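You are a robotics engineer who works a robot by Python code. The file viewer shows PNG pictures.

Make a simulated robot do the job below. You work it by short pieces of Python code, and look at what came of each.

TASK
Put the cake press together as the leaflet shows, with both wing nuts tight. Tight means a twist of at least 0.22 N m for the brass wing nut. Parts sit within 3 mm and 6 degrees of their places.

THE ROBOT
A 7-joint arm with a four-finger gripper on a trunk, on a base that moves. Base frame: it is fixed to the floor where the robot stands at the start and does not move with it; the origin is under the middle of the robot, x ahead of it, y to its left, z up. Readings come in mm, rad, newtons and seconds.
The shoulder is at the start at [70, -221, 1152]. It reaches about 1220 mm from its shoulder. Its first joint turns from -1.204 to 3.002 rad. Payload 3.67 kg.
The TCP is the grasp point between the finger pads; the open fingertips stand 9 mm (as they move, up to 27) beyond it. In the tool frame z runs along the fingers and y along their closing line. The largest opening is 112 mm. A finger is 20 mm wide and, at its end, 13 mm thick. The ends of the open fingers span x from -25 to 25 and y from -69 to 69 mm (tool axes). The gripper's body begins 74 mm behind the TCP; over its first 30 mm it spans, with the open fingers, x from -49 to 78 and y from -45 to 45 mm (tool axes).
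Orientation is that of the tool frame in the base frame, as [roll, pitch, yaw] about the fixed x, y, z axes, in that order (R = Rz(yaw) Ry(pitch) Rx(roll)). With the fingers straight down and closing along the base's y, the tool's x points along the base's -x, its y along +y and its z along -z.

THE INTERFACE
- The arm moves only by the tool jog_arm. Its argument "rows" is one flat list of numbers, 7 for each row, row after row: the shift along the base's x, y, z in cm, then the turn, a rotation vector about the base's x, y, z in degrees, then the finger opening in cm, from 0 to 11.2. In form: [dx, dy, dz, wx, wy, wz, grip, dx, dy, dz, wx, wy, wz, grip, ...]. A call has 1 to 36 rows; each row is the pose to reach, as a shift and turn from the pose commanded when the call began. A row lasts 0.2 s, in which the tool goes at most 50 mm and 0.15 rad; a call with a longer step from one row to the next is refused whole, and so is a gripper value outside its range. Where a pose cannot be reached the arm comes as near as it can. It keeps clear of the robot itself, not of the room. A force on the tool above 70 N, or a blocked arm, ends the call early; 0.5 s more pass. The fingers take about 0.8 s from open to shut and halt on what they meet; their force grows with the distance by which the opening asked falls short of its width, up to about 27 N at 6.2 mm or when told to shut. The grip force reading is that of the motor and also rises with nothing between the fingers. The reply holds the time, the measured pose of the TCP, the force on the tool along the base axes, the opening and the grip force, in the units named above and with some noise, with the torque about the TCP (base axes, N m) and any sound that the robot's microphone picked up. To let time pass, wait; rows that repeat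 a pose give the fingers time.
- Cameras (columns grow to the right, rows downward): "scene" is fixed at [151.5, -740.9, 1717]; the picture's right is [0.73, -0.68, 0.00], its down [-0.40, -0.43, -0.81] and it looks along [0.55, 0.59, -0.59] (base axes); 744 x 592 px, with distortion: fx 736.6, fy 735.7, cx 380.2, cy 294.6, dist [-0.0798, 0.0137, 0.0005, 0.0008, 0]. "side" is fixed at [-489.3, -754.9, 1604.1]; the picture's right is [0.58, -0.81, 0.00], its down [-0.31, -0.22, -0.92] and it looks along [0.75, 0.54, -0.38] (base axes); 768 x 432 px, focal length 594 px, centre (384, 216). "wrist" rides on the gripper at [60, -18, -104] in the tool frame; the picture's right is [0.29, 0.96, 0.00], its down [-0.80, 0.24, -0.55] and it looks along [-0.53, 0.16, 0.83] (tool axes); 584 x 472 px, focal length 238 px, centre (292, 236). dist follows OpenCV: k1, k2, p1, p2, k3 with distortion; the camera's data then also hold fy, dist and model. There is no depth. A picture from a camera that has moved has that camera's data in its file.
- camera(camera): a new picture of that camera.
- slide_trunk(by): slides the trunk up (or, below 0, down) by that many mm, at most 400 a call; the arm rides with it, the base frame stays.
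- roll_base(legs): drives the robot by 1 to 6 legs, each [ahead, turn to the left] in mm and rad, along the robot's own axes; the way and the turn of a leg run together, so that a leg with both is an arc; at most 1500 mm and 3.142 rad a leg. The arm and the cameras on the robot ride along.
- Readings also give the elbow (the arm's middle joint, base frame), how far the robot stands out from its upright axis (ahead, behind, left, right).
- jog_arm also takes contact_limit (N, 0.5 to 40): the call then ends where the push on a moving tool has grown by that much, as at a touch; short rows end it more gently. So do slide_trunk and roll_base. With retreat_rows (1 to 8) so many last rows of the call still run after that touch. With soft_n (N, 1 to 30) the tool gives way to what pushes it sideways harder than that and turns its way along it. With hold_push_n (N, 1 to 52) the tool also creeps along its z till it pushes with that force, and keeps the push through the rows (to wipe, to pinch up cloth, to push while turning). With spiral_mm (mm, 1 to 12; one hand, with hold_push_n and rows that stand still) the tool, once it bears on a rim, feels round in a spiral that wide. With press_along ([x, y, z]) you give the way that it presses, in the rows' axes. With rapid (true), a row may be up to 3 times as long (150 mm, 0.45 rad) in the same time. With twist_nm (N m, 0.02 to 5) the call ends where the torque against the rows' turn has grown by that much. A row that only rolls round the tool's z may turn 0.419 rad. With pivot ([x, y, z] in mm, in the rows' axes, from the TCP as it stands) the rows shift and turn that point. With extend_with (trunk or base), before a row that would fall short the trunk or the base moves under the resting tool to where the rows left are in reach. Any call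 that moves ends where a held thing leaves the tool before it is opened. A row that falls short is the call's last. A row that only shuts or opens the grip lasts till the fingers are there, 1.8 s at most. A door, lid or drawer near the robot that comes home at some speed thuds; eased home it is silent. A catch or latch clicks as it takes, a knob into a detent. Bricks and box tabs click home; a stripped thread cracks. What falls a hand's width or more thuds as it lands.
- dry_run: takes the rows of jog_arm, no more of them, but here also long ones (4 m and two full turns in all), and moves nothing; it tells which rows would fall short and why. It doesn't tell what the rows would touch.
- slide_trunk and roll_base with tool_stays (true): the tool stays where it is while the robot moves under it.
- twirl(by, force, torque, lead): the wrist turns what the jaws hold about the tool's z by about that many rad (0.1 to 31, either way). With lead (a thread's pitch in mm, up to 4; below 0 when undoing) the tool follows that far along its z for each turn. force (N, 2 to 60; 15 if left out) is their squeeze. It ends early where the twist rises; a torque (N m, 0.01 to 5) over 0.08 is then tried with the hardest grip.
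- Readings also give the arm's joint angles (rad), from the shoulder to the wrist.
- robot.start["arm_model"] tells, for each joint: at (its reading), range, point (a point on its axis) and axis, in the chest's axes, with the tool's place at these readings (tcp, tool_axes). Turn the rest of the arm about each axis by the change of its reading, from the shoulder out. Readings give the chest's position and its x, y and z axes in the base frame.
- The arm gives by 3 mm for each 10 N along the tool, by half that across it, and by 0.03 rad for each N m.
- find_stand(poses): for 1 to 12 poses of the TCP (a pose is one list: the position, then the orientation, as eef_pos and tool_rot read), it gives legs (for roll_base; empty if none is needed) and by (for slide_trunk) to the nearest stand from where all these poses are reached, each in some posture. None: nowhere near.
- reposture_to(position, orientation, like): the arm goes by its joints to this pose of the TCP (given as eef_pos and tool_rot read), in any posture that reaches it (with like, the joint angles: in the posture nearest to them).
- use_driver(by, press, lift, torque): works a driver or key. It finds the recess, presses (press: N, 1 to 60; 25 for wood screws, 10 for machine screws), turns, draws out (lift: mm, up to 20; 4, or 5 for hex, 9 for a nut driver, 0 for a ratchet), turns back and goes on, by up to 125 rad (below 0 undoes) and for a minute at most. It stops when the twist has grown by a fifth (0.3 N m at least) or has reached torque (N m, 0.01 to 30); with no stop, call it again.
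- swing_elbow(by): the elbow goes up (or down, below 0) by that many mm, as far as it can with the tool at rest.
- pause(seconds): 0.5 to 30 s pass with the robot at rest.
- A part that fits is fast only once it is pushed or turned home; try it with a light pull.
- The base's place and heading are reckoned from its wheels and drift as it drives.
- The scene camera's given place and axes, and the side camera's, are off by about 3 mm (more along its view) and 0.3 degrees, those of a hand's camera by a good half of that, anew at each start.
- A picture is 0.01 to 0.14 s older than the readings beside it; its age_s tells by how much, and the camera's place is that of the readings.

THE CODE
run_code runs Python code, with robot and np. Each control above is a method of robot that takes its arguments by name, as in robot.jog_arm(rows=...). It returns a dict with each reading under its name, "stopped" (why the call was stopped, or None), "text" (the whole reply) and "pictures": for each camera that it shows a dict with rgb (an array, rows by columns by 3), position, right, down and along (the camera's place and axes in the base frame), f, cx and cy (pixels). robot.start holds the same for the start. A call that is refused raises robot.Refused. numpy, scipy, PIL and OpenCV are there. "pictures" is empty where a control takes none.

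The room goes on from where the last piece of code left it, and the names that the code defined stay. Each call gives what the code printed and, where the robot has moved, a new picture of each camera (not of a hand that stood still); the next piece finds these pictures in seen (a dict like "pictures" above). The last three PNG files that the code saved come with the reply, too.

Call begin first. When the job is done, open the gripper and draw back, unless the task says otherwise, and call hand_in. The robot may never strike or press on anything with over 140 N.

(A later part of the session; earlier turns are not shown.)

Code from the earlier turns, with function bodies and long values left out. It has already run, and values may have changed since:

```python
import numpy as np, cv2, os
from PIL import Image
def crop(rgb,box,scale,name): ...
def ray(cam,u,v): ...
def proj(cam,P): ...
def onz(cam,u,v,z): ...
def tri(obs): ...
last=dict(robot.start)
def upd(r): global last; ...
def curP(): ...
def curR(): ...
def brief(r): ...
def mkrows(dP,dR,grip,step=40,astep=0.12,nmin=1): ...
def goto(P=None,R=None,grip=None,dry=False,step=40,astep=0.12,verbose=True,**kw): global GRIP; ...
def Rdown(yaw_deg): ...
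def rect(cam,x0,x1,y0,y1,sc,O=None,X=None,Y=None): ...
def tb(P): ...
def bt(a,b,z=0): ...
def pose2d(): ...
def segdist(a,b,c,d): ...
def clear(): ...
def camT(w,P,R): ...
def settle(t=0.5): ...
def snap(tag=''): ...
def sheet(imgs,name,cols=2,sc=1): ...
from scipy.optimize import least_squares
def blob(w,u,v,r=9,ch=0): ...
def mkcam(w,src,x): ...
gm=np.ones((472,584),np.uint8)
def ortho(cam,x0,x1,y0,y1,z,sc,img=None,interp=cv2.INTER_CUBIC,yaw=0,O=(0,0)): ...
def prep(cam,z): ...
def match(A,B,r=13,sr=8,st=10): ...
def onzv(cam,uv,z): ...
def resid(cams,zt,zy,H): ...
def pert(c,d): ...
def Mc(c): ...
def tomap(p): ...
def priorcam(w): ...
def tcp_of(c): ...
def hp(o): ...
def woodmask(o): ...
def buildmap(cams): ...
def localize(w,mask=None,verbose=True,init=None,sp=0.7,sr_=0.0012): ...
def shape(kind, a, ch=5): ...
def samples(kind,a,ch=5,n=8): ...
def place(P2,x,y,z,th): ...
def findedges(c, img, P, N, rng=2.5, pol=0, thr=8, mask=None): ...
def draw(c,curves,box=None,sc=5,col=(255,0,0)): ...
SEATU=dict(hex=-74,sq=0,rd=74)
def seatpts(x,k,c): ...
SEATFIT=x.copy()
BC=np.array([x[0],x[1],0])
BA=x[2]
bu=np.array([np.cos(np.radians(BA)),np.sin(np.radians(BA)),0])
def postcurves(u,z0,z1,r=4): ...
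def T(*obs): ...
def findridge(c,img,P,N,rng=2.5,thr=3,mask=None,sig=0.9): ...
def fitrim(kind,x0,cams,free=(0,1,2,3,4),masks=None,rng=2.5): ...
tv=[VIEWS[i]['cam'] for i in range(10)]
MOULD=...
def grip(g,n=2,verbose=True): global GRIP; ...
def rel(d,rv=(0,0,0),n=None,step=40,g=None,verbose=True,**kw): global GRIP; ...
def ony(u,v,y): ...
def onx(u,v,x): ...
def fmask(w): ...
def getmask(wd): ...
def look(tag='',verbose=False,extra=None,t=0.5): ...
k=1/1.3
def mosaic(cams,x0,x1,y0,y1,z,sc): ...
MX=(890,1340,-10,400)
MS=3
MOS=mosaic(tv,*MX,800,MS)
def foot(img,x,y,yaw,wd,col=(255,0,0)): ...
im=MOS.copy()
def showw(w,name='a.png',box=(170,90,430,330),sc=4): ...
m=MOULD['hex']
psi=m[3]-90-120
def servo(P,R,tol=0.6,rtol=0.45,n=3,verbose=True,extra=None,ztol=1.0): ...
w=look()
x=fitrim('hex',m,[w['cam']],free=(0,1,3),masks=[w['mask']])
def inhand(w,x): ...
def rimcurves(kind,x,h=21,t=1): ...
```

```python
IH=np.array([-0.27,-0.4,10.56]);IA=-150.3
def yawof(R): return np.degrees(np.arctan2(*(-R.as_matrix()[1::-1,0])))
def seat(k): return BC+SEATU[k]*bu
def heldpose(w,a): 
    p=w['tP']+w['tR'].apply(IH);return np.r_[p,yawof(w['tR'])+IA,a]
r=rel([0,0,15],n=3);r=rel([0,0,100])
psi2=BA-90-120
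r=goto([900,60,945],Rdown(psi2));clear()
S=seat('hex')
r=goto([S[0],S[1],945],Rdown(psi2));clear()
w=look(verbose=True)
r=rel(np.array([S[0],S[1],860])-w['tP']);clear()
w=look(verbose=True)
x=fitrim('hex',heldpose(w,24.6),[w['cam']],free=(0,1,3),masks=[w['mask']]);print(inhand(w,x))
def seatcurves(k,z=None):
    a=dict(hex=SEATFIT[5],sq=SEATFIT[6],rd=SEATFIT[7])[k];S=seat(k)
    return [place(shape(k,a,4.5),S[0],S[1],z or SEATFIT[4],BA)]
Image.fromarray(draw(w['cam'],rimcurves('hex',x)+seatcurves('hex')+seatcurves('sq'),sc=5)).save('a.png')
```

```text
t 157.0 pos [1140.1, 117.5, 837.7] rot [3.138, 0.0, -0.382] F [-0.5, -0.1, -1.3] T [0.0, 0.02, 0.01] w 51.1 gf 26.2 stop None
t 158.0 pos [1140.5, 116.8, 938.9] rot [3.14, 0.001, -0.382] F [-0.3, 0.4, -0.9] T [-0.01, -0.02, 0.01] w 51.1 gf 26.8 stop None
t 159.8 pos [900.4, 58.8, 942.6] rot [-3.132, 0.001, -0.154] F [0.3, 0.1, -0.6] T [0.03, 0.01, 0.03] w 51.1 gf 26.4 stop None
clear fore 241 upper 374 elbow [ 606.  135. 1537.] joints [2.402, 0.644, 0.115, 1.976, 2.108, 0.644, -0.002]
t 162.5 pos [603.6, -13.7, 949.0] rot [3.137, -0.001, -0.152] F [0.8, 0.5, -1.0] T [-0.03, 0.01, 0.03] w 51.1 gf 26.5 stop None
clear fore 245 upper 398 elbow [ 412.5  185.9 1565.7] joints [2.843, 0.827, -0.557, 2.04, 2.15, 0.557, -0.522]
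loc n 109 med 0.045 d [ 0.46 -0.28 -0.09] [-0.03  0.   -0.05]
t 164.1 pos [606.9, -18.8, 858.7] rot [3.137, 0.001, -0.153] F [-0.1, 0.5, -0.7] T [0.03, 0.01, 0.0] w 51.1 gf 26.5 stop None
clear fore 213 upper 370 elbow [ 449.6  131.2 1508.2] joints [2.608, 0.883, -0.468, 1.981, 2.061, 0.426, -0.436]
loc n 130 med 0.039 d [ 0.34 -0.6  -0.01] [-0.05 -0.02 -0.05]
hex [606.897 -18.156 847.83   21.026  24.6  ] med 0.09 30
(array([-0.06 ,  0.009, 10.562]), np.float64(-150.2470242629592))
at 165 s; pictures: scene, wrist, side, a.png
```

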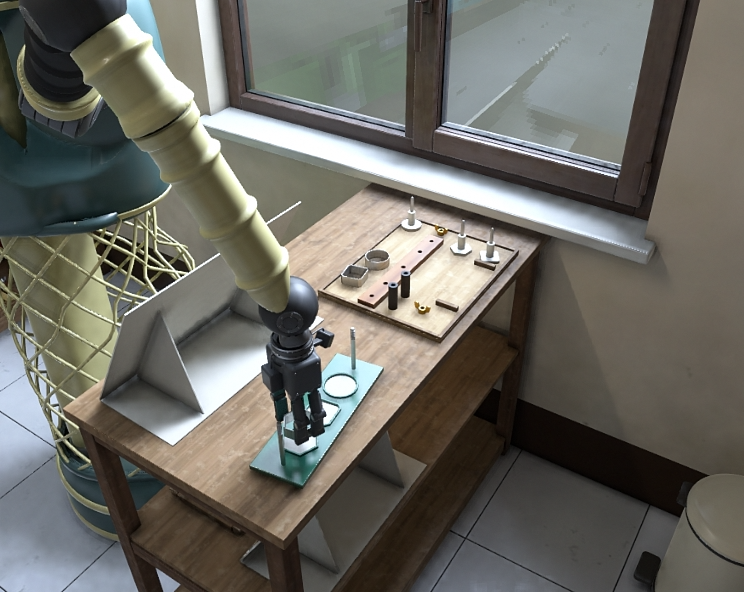

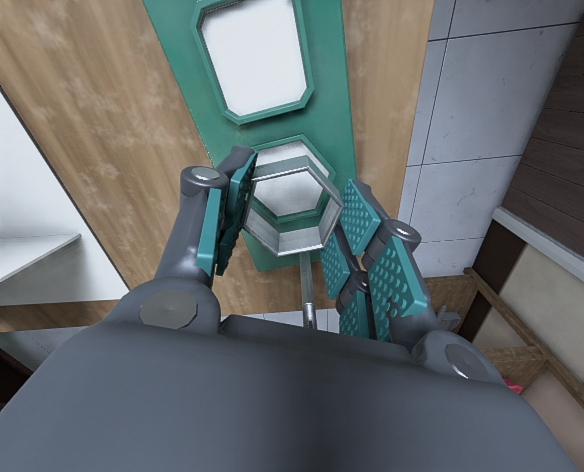

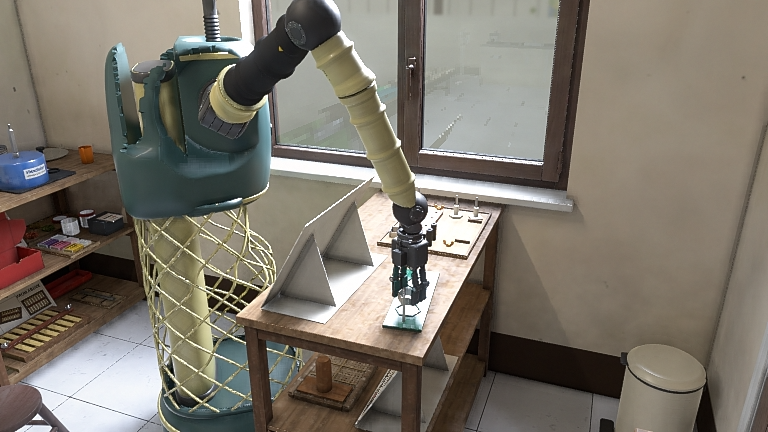

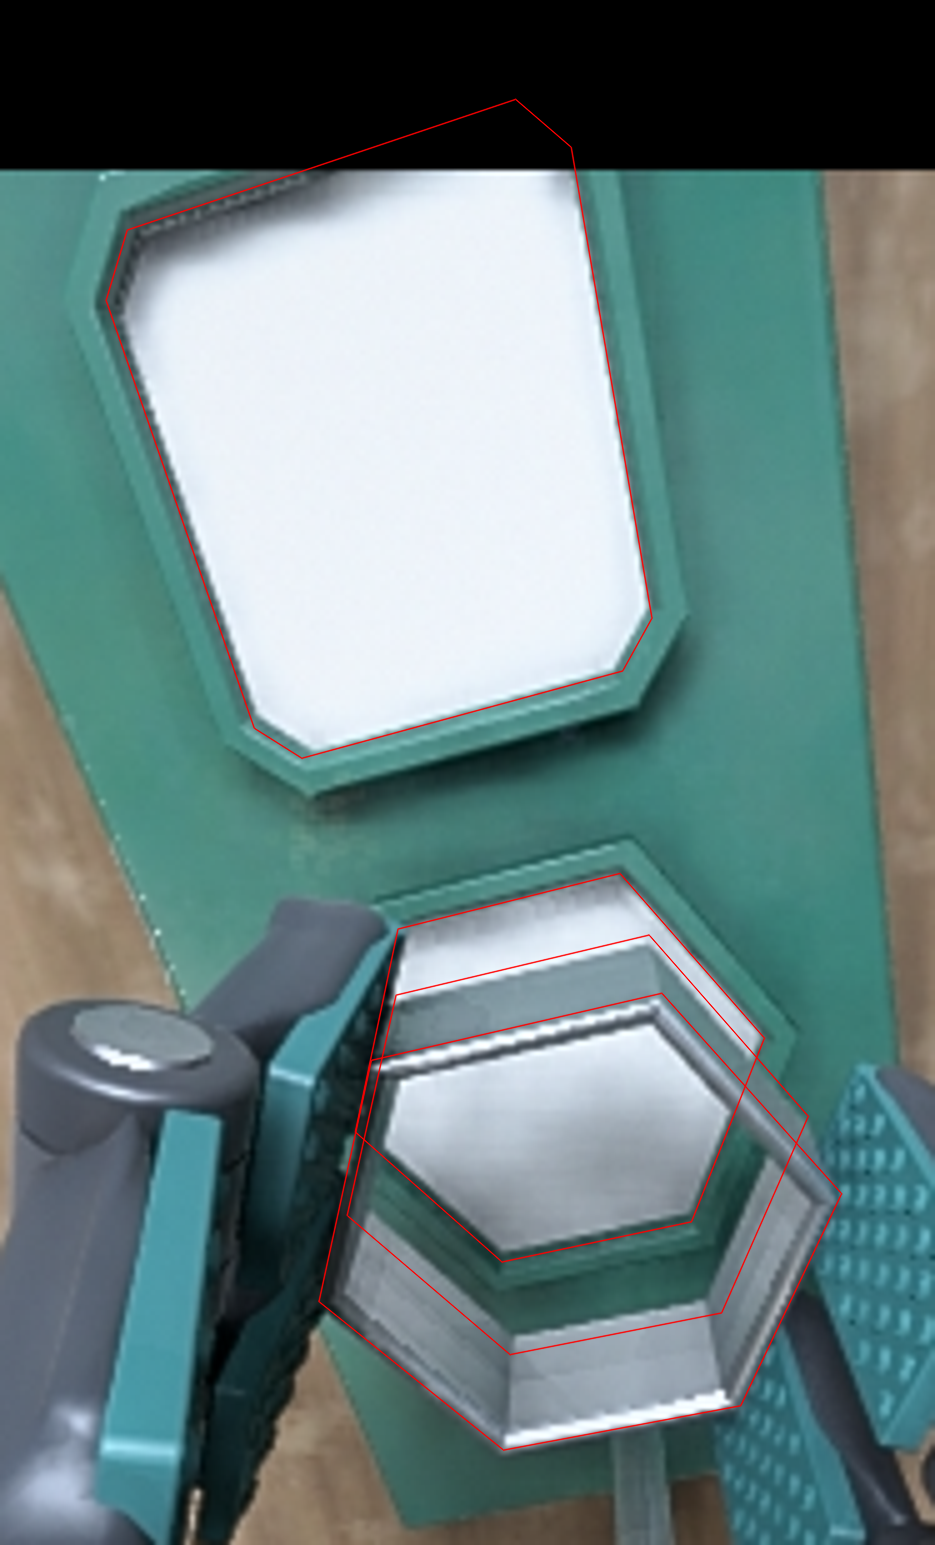

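```python
IH=np.array([-0.1,-0.1,10.56]);IA=-150.2
def tcp_for(S,z,R): 
    o_=R.apply(IH);return np.array([S[0]-o_[0],S[1]-o_[1],z])
R=Rdown(psi2+0.1)
r=rel(tcp_for(S,833.5,R)-w['tP'],n=4)
w=servo(tcp_for(S,833,R),R,tol=0.45,n=4)
r=rel([0,0,-9],n=9,contact_limit=3)
w=look(verbose=True);brief(last);print(w['tP'],heldpose(w,24.6),S)
Image.fromarray(draw(w['cam'],seatcurves('hex'),sc=6)).save('a.png')
```

```text
t 166.3 pos [606.5, -15.9, 831.4] rot [3.137, 0.0, -0.152] F [0.4, 1.1, -0.5] T [0.0, -0.01, 0.01] w 51.1 gf 26.6 stop None
  err [-0.63 -0.02  0.31] [0.25 0.06 0.19] n 87
  err [-0.34  0.64  0.28] [0.24 0.04 0.19] n 89
  err [-0.35  0.62  0.27] [0.24 0.03 0.19] n 89
  err [-0.09 -0.19  0.2 ] [0.26 0.   0.17] n 89
t 172.0 pos [606.4, -15.4, 826.6] rot [3.137, 0.0, -0.152] F [0.0, -1.0, -0.9] T [-0.01, 0.04, 0.01] w 51.1 gf 27.1 stop stopped in row 9: the force on the tool changed by as much as was asked; the commanded pose now lies on the row's line, as far along as the tool got
loc n 85 med 0.045 d [ 0.46 -0.06 -0.16] [-0.02 -0.01 -0.06]
t 172.5 pos [606.4, -15.5, 826.6] rot [3.137, -0.002, -0.152] F [0.2, -0.5, -0.8] T [0.02, -0.02, 0.01] w 51.1 gf 26.8 stop None
[606.919 -15.679 827.482] [606.841 -15.616 816.921  21.089  24.6  ] [606.006 -15.973   0.   ]
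at 173 s; pictures: scene, wrist, side, a.png
```

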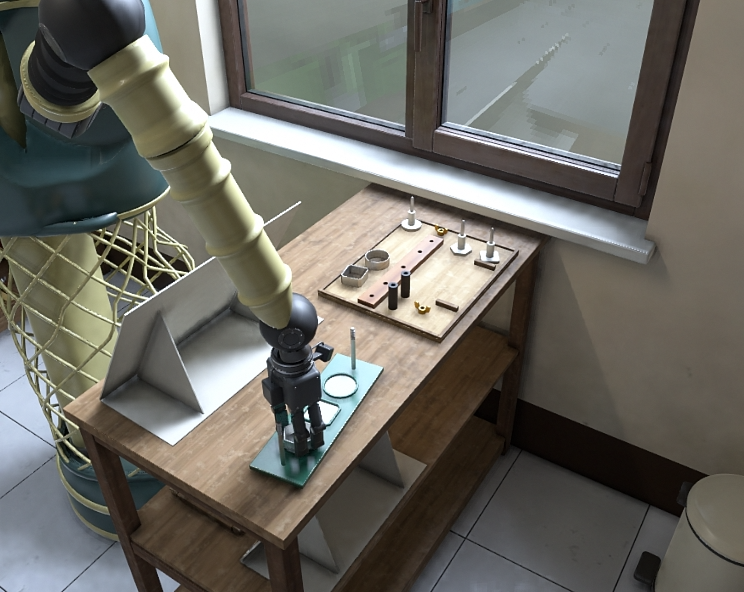

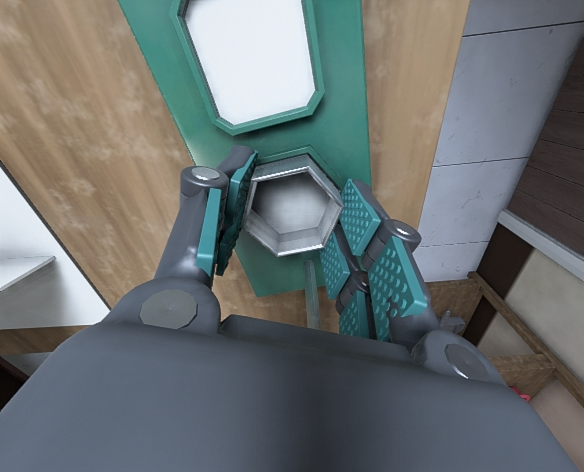

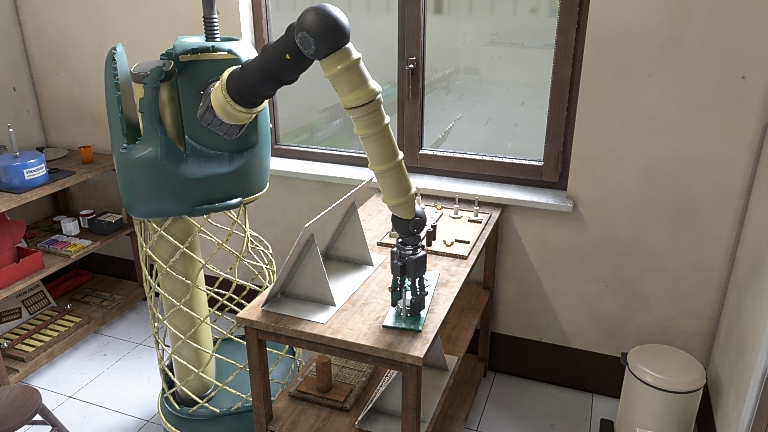

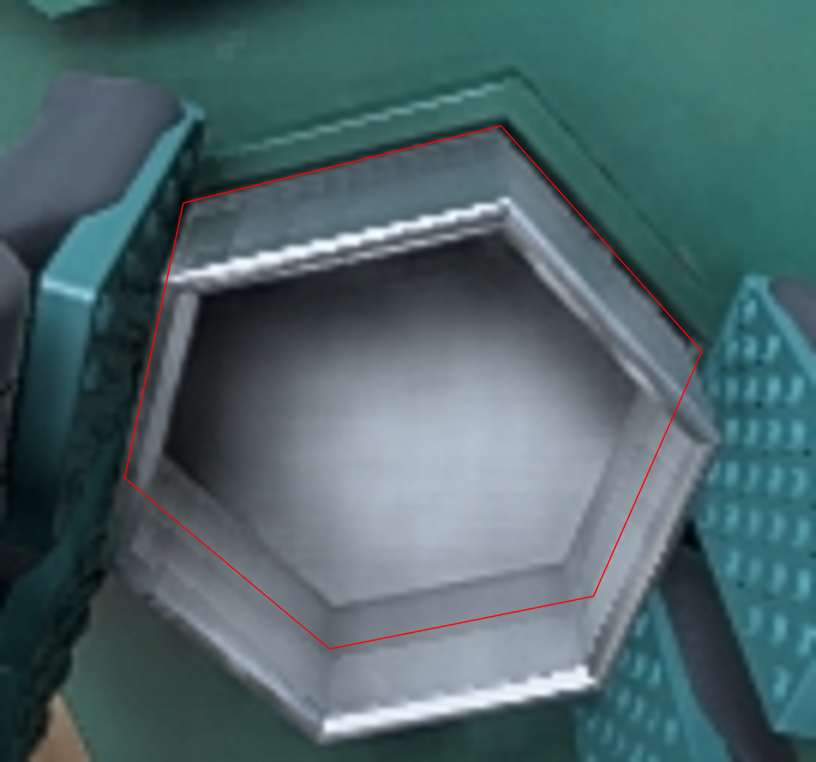

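```python
grip(6.0,3)
rel([0,0,35],n=4)
w1=look(verbose=True)
x=fitrim('hex',[S[0],S[1],816.5,BA,24.6],[w1['cam']],free=(0,1,2,3),masks=[w1['mask']])
rel([0,0,80]);rel(list(50*bu))
w2=look(verbose=True)
x=fitrim('hex',[S[0],S[1],816.5,BA,24.6],[w1['cam'],w2['cam']],free=(0,1,2,3),masks=[w1['mask'],w2['mask']]);print(x[:2]-S[:2])
showw(w1,'a.png',(200,80,400,280),5)
def fitbase(ws,kinds,verbose=True):
    x=SEATFIT.copy();x[:3]=[BC[0],BC[1],BA]
    for it in range(3):
        E=[]
        for w in ws:
            c=w['cam']
            for k in kinds:
                P,N=seatpts(x,k,c);E.append((c,k,*findedges(c,c['rgb'][...,0].astype(float),P,N,2.5,-1,15,w['mask'])))
        def f(y):
            z=x.copy();z[:3]=y
            return np.concatenate([((proj(c,seatpts(z,k,c)[0])-e)*n).sum(1)[ok] for c,k,e,n,ok in E])
        oo=least_squares(f,x[:3],loss='soft_l1',f_scale=.2);x[:3]=oo.x
    print('base',x[:3],'was',BC[:2],BA,np.median(abs(oo.fun)).round(2),len(oo.fun));return x[:3]
fitbase([w2],['sq','rd']);
```

```text
t 173.5 pos [607.7, -15.5, 826.5] rot [3.137, -0.002, -0.152] F [0.8, -0.4, 0.1] T [0.02, -0.01, -0.04] w 59.7 gf 0.1 stop None
t 174.8 pos [607.0, -15.1, 861.4] rot [3.137, -0.002, -0.152] F [-0.4, 0.0, -0.4] T [-0.02, 0.01, 0.01] w 59.7 gf 0.1 stop None
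loc n 115 med 0.039 d [-0.13 -1.32 -0.03] [-0.04  0.03 -0.04]
hex [606.973 -15.54  816.771  21.349  24.6  ] med 0.136 44
t 176.8 pos [609.7, -14.3, 941.9] rot [3.137, -0.002, -0.152] F [-0.2, -0.2, 0.7] T [-0.01, -0.03, -0.01] w 59.7 gf 0.1 stop None
t 178.4 pos [656.7, 4.0, 940.4] rot [3.138, 0.0, -0.152] F [-0.8, -0.4, 0.1] T [0.01, 0.02, -0.02] w 59.7 gf 0.1 stop None
loc n 141 med 0.05 d [ 0.63 -0.08  0.15] [-0.05 -0.01 -0.08]
hex [606.889 -15.585 816.547  21.288  24.6  ] med 0.149 92
[0.883 0.389]
base [674.978  11.007  21.333] was [674.926  10.972] 21.35370306711798 0.12 66
at 179 s; pictures: scene, wrist, side, a.png
```

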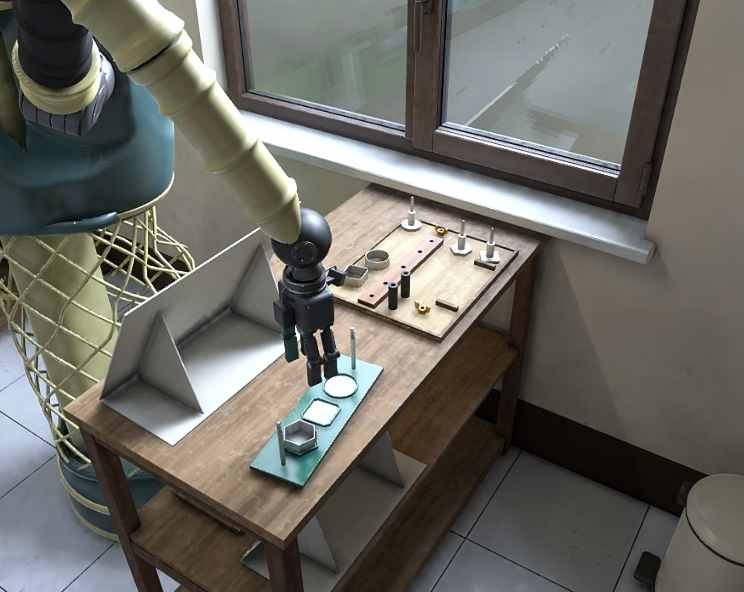

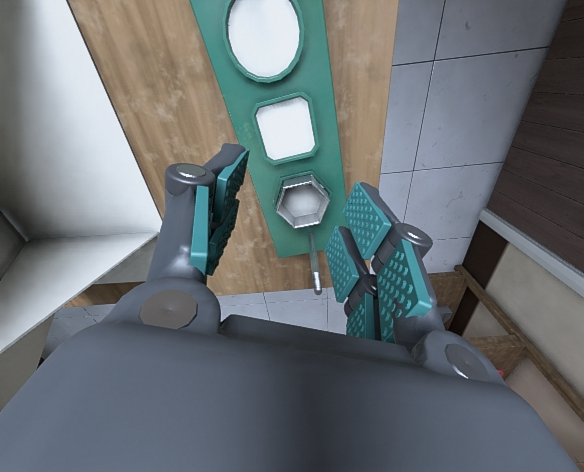

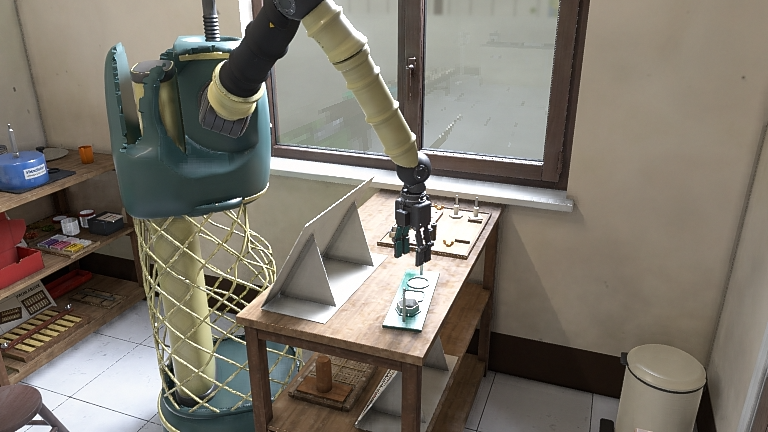

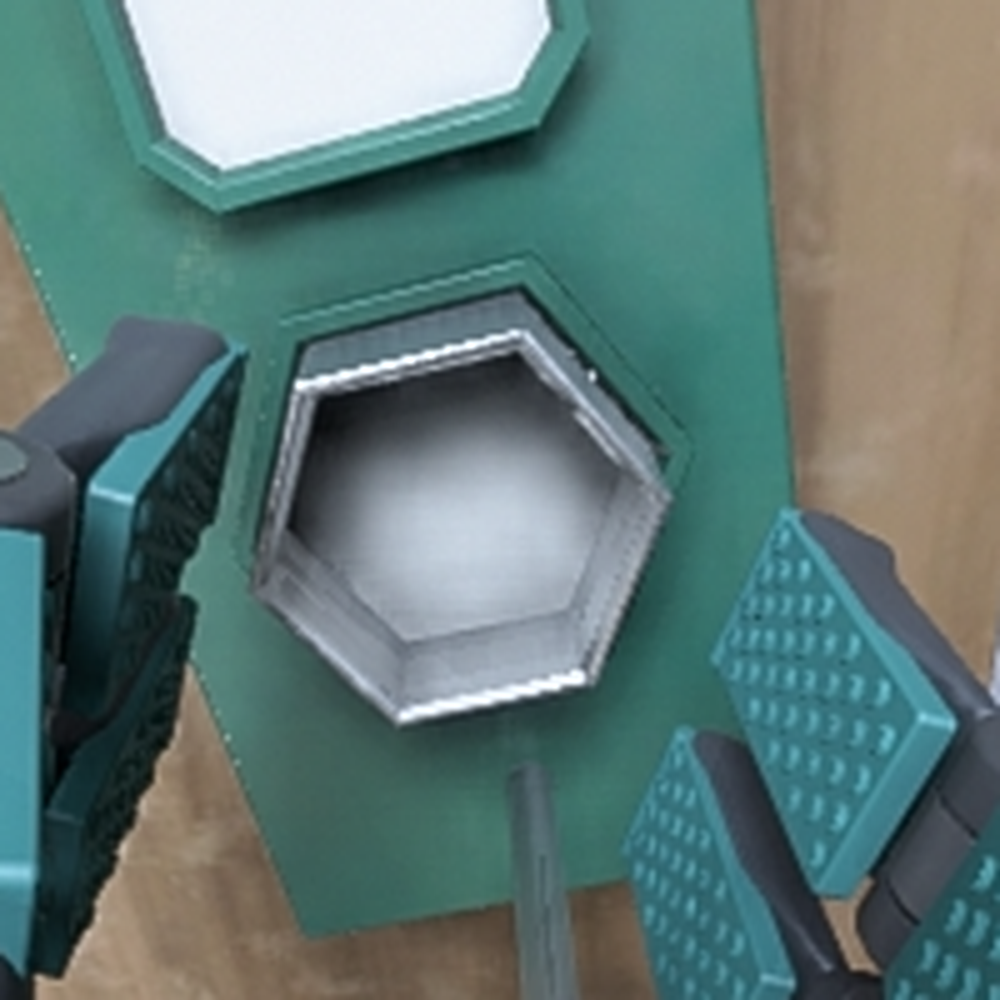

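```python
PLACED={'hex':x.copy()}
m=MOULD['sq'];psi=m[3]-270
r=goto([930,90,950],Rdown(-210),grip=5.8);clear()
r=goto([m[0]+5,m[1],950],Rdown(psi));clear()
r=goto([m[0],m[1],880],Rdown(psi));clear()
w=look();r=rel(np.array([m[0],m[1],848])-w['tP']);clear()
w=servo([m[0],m[1],848],Rdown(psi),tol=0.8,n=2)
x=fitrim('sq',m,[w['cam']],free=(0,1,3),masks=[w['mask']])
showw(w)
```

```text
t 181.9 pos [924.1, 88.9, 952.1] rot [3.136, 0.001, -0.522] F [0.0, 0.3, -0.1] T [-0.02, -0.01, 0.01] w 58.1 gf 0.1 stop None
clear fore 226 upper 393 elbow [ 706.8  194.4 1589.7] joints [2.423, 0.386, -0.003, 2.011, 2.452, 0.468, 0.18]
t 183.6 pos [1000.9, 272.3, 948.7] rot [3.138, -0.005, -1.141] F [0.5, -0.1, 0.1] T [0.02, -0.01, -0.01] w 58.1 gf 0.0 stop None
clear fore 196 upper 410 elbow [ 828.1  300.  1619.2] joints [2.421, 0.091, 0.18, 2.185, 2.478, 0.311, 1.148]
t 184.5 pos [990.4, 274.7, 882.5] rot [-3.136, 0.007, -1.14] F [0.0, 0.1, -0.2] T [-0.04, 0.0, 0.02] w 58.1 gf 0.0 stop None
clear fore 152 upper 400 elbow [ 875.2  284.3 1572. ] joints [2.297, 0.044, 0.131, 2.169, 2.44, 0.183, 1.18]
t 186.1 pos [993.6, 274.2, 844.9] rot [-3.136, 0.007, -1.14] F [-0.2, 0.0, 0.6] T [0.02, -0.03, 0.03] w 58.1 gf 0.0 stop None
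clear fore 144 upper 391 elbow [ 901.3  286.8 1541.6] joints [2.225, 0.007, 0.11, 2.138, 2.429, 0.126, 1.203]
  err [-0.66 -1.35  1.66] [-0.54  0.17  0.03] n 191
  err [0.   0.2  0.29] [ 0.14  0.17 -0.47] n 204
  err [0.76 1.36 0.7 ] [-0.25 -0.2   0.04] n 203
sq [992.162 272.657 812.865  24.231  23.121] med 0.118 25
at 189 s; pictures: scene, wrist, side, a.png
```

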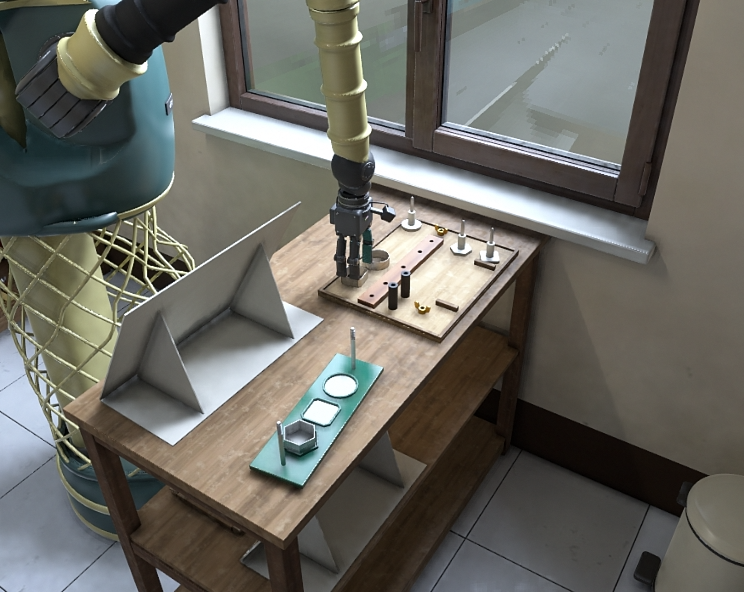

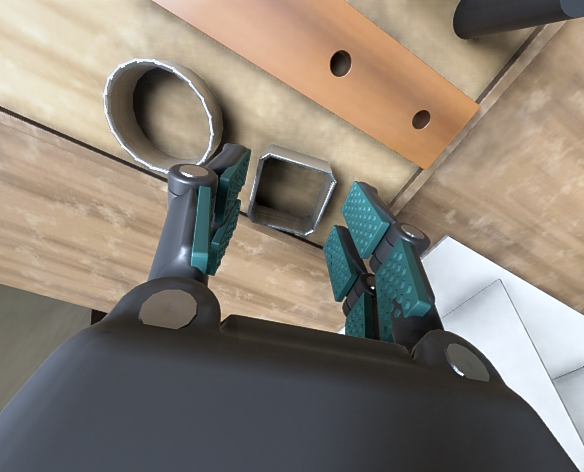

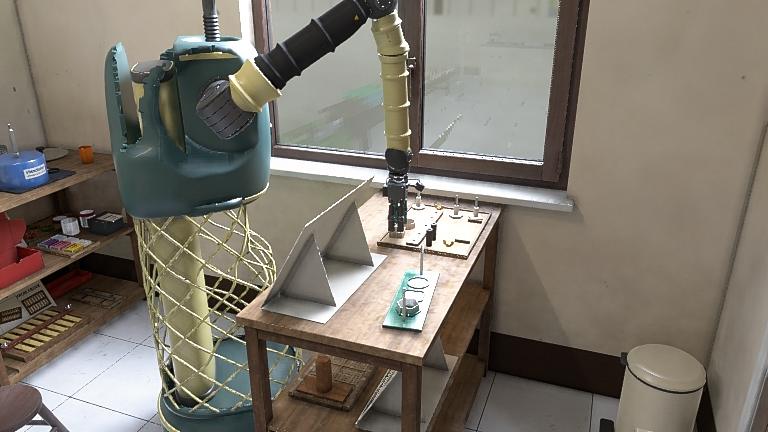

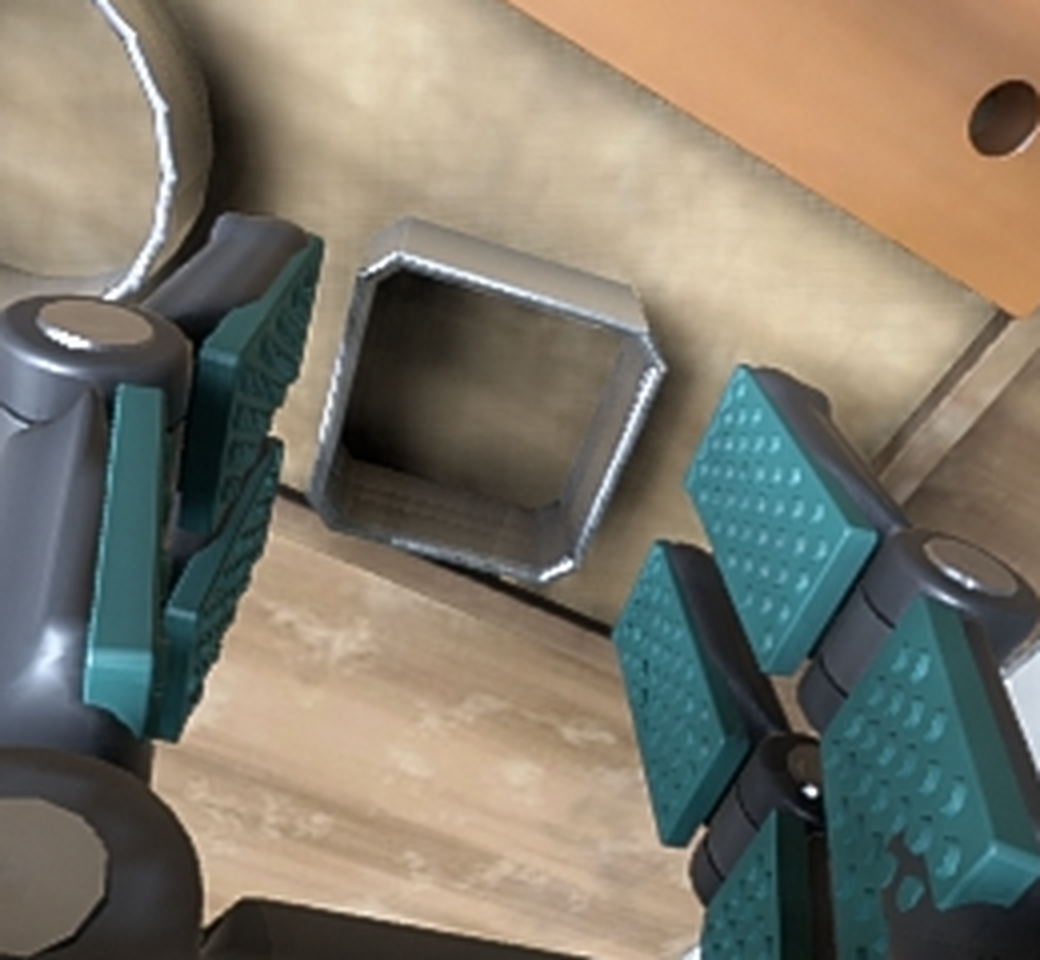

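```python
m=x.copy()
r=rel(np.array([m[0],m[1],824.5])-w['tP'],n=5,contact_limit=4)
w=servo([m[0],m[1],824],Rdown(psi),tol=0.8,n=2,rtol=0.6)
r=grip(5.2,2);r=grip(4.0,3)
w=look();brief(last)
x=fitrim('sq',m,[w['cam']],free=(0,1,3),masks=[w['mask']])
ih,ia=inhand(w,x);print(ih,ia,w['tP'])
Image.fromarray(draw(w['cam'],rimcurves('sq',x),sc=6)).save('a.png')
r=rel([0,0,15],n=3)
```

```text
t 190.7 pos [992.9, 271.8, 822.0] rot [3.141, 0.007, -1.14] F [-0.2, 0.1, 0.4] T [0.0, 0.01, 0.0] w 58.1 gf 0.0 stop None
  err [-0.84  0.84 -0.04] [-0.24 -0.21  0.02] n 121
  err [-0.07  0.39 -0.84] [-0.24 -0.21  0.02] n 126
t 192.9 pos [993.6, 272.1, 824.3] rot [3.141, 0.007, -1.14] F [-1.3, 0.3, -0.4] T [0.0, 0.0, 0.02] w 52.0 gf 0.1 stop None
t 193.9 pos [993.1, 271.8, 824.2] rot [3.141, 0.007, -1.14] F [0.3, 0.6, 0.0] T [0.0, -0.02, 0.05] w 48.1 gf 26.7 stop None
t 194.4 pos [993.1, 271.8, 824.2] rot [3.141, 0.007, -1.14] F [0.5, 0.2, -0.2] T [0.01, -0.02, 0.03] w 48.1 gf 26.6 stop None
numpy/_core/fromnumeric.py:3860: RuntimeWarning: Mean of empty slice.
  return _methods._mean(a, axis=axis, dtype=dtype,
numpy/_core/_methods.py:144: RuntimeWarning: invalid value encountered in scalar divide
  ret = ret.dtype.type(ret / rcount)
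sq [1614.821  552.881  812.865   24.261   23.121] med nan 0
[   5.759 -682.634   10.701] -90.47232545752996 [992.439 272.447 824.481]
Traceback (most recent call last):
  File "code38", line 9, in <module>
    Image.fromarray(draw(w['cam'],rimcurves('sq',x),sc=6)).save('a.png')
                    ~~~~^^^^^^^^^^^^^^^^^^^^^^^^^^^^^^^^^
  File "code25", line 42, in draw
    im=Image.fromarray(c['rgb']).crop(box);im=np.array(im.resize((int(im.width*sc),int(im.height*sc)),Image.BICUBIC))
PIL.Image.DecompressionBombError: Image size (18953311620 pixels) exceeds limit of 178956970 pixels, could be decompression bomb DOS attack.
at 194 s; pictures: scene, wrist, side
```

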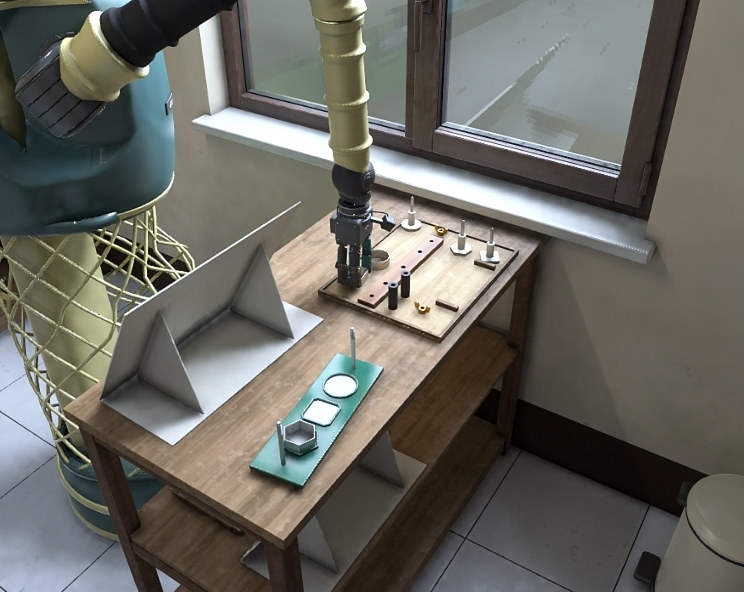

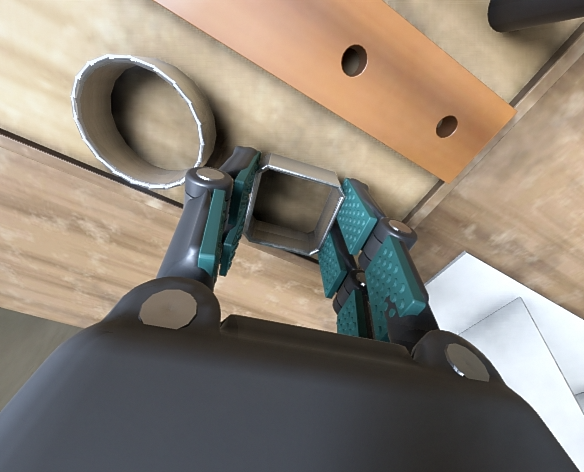

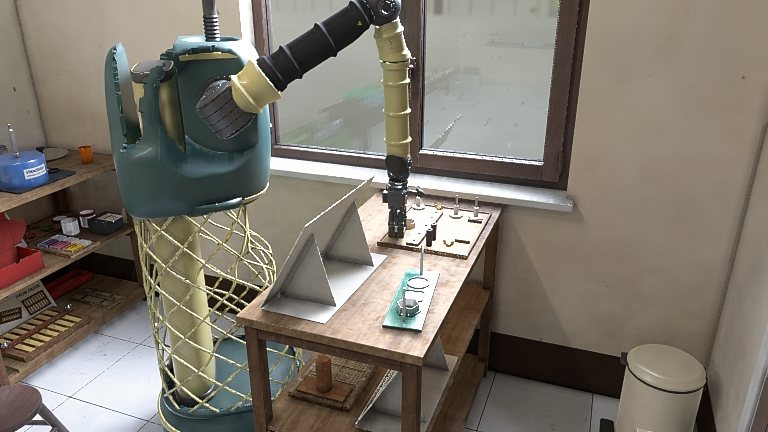

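```python
def fitrim(kind,x0,cams,free=(0,1,2,3,4),masks=None,rng=2.5):
    x=np.array(x0,float);x0=x.copy();free=[i for i in free if not(kind=='rd' and i==3)]
    def pts(x):
        P2,N2=samples(kind,x[4],4.5);return place(P2,x[0],x[1],x[2],x[3]),place(N2,0,0,0,x[3])
    for it in range(4):
        P,N=pts(x);E=[(c,*findridge(c,c['rgb'][...,2].astype(float),P,N,rng if it<2 else 1.5,mask=None if masks is None else masks[i])) for i,c in enumerate(cams)]
        def f(y):
            z=x.copy();z[free]=y;P=pts(z)[0]
            return np.concatenate([((proj(c,P)-e)*n).sum(1)[ok] for c,e,n,ok in E]+[(y-x0[free])*0.15])
        oo=least_squares(f,x[free],loss='soft_l1',f_scale=.2);x[free]=oo.x
    print(kind,x,'med',np.median(abs(oo.fun)).round(3),len(oo.fun));return x
IH=np.array([0,-0.1,w['tP'][2]-813.2]);IA=-90
x=fitrim('sq',heldpose(w,23.1),[w['cam']],free=(0,1,3),masks=[w['mask']]);print(inhand(w,x))
ims=[draw(w['cam'],rimcurves('sq',x),box=(215,130,375,280),sc=5)]
r=rel([0,0,15],n=3);r=rel([10,0,110])
psi2=BA-180;S=seat('sq')
r=goto([960,110,950],Rdown(-210));clear()
r=goto([S[0],S[1],945],Rdown(psi2));clear()
w=look(verbose=True)
r=rel(np.array([S[0],S[1],860])-w['tP']);clear()
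w=look(verbose=True)
x=fitrim('sq',heldpose(w,23.1),[w['cam']],free=(0,1,3),masks=[w['mask']]);print(inhand(w,x))
ims.append(draw(w['cam'],rimcurves('sq',x)+seatcurves('sq'),box=(215,130,375,280),sc=5));sheet(ims,'a.png',2)
```

```text
sq [992.519 272.478 813.2    24.613  23.1  ] med 0.111 18
(array([ 0.075, -0.1  , 11.28 ]), np.float64(-90.11960505248248))
t 195.4 pos [993.0, 272.2, 837.5] rot [3.141, 0.007, -1.14] F [-1.4, 0.1, -0.7] T [0.02, -0.05, 0.0] w 48.1 gf 27.1 stop None
t 197.0 pos [1003.6, 272.8, 944.3] rot [3.141, 0.007, -1.14] F [1.2, -0.4, 0.7] T [0.03, -0.02, 0.0] w 48.1 gf 26.9 stop None
t 199.2 pos [958.9, 111.9, 954.3] rot [3.141, -0.003, -0.528] F [-0.5, 0.7, -0.2] T [0.0, -0.02, 0.01] w 48.1 gf 26.6 stop None
clear fore 225 upper 384 elbow [ 672.9  163.2 1562.2] joints [2.384, 0.494, 0.171, 2.0, 2.185, 0.593, 0.461]
t 201.4 pos [677.3, 9.8, 942.2] rot [-3.14, 0.002, 0.376] F [0.2, 0.0, -1.5] T [0.0, 0.02, -0.02] w 48.1 gf 27.2 stop None
clear fore 237 upper 381 elbow [ 380.   158.5 1511.1] joints [2.831, 0.972, -0.337, 2.068, 1.887, 0.745, -0.738]
loc n 184 med 0.042 d [-0.31 -0.31 -0.13] [-0.02  0.04 -0.03]
t 203.1 pos [674.1, 9.5, 862.1] rot [-3.141, 0.002, 0.374] F [-0.4, 0.7, 0.6] T [0.03, -0.04, 0.04] w 48.1 gf 26.7 stop None
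clear fore 202 upper 354 elbow [ 400.3  122.3 1463.9] joints [2.623, 1.021, -0.264, 2.025, 1.765, 0.642, -0.653]
loc n 164 med 0.047 d [-0.29 -0.86 -0.15] [-0.01  0.02 -0.04]
sq [ 673.658    8.996  850.937 -248.175   23.1  ] med 0.042 19
(array([ 0.239, -0.1  , 11.28 ]), np.float64(-89.69899003871032))
at 204 s; pictures: scene, wrist, side, a.png
```

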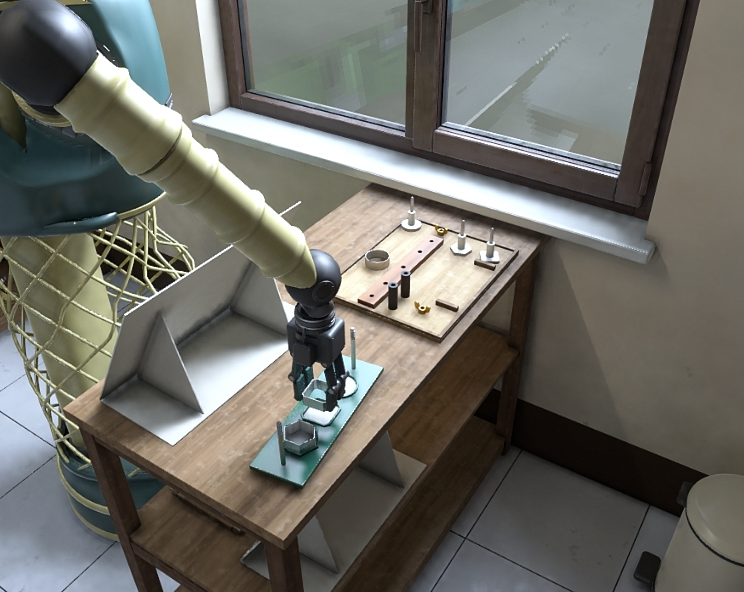

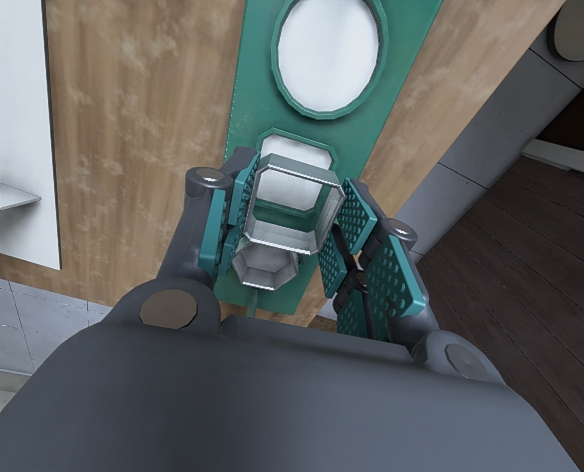

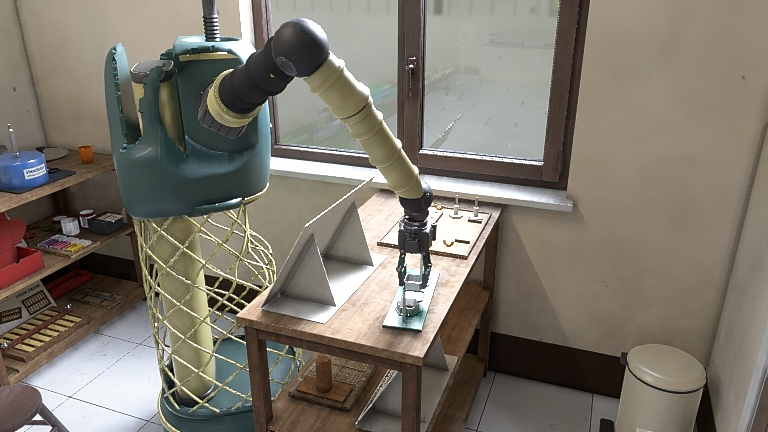

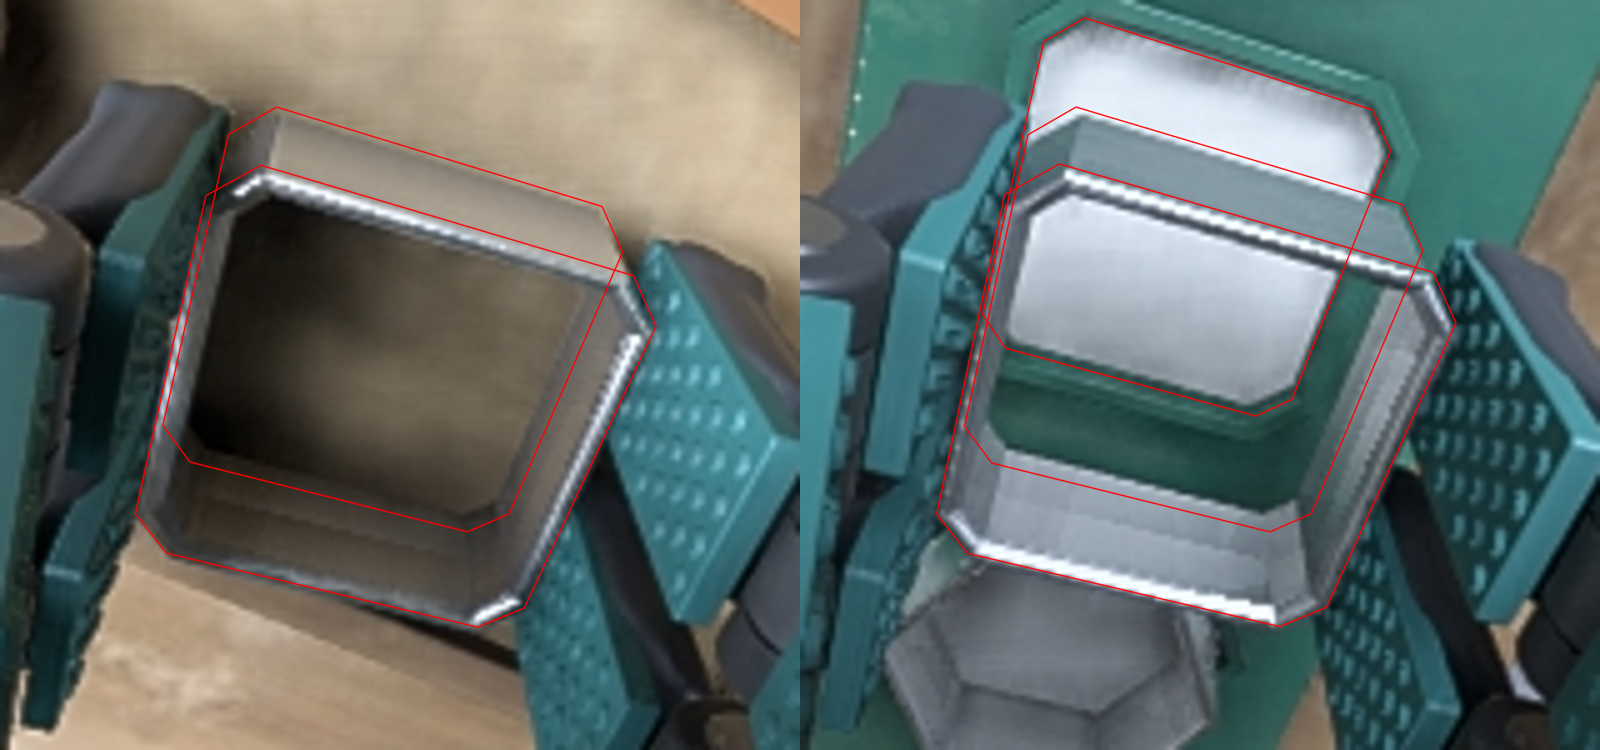

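```python
IH=np.array([0.1,-0.1,11.28]);IA=-90
R=Rdown(psi2)
r=rel(tcp_for(S,834,R)-w['tP'],n=4)
w=servo(tcp_for(S,833.5,R),R,tol=0.45,n=4)
r=rel([0,0,-9],n=9,contact_limit=3)
w=look(verbose=True);brief(last);print(w['tP'],heldpose(w,23.1),S)
Image.fromarray(draw(w['cam'],seatcurves('sq'),sc=6)).save('a.png')
```

```text
t 204.9 pos [674.7, 11.0, 832.7] rot [-3.14, 0.002, 0.374] F [-0.2, 0.3, -0.1] T [0.0, 0.0, 0.0] w 48.1 gf 26.8 stop None
  err [0.13 0.25 0.15] [-0.21 -0.13 -0.16] n 146
t 207.6 pos [675.9, 12.4, 826.5] rot [-3.14, 0.002, 0.374] F [-1.7, -0.1, -0.3] T [-0.03, 0.04, -0.02] w 48.1 gf 26.7 stop stopped in row 9: the force on the tool changed by as much as was asked; the commanded pose now lies on the row's line, as far along as the tool got
loc n 143 med 0.051 d [ 0.92 -1.14  0.37] [-0.02  0.05  0.01]
t 208.1 pos [675.9, 12.4, 826.4] rot [-3.14, 0.002, 0.374] F [-1.0, 0.8, -2.0] T [-0.03, 0.0, -0.02] w 48.1 gf 26.6 stop None
[675.563  11.432 828.002] [ 675.592   11.597  816.722 -248.475   23.1  ] [674.926  10.972   0.   ]
at 208 s; pictures: scene, wrist, side, a.png
```

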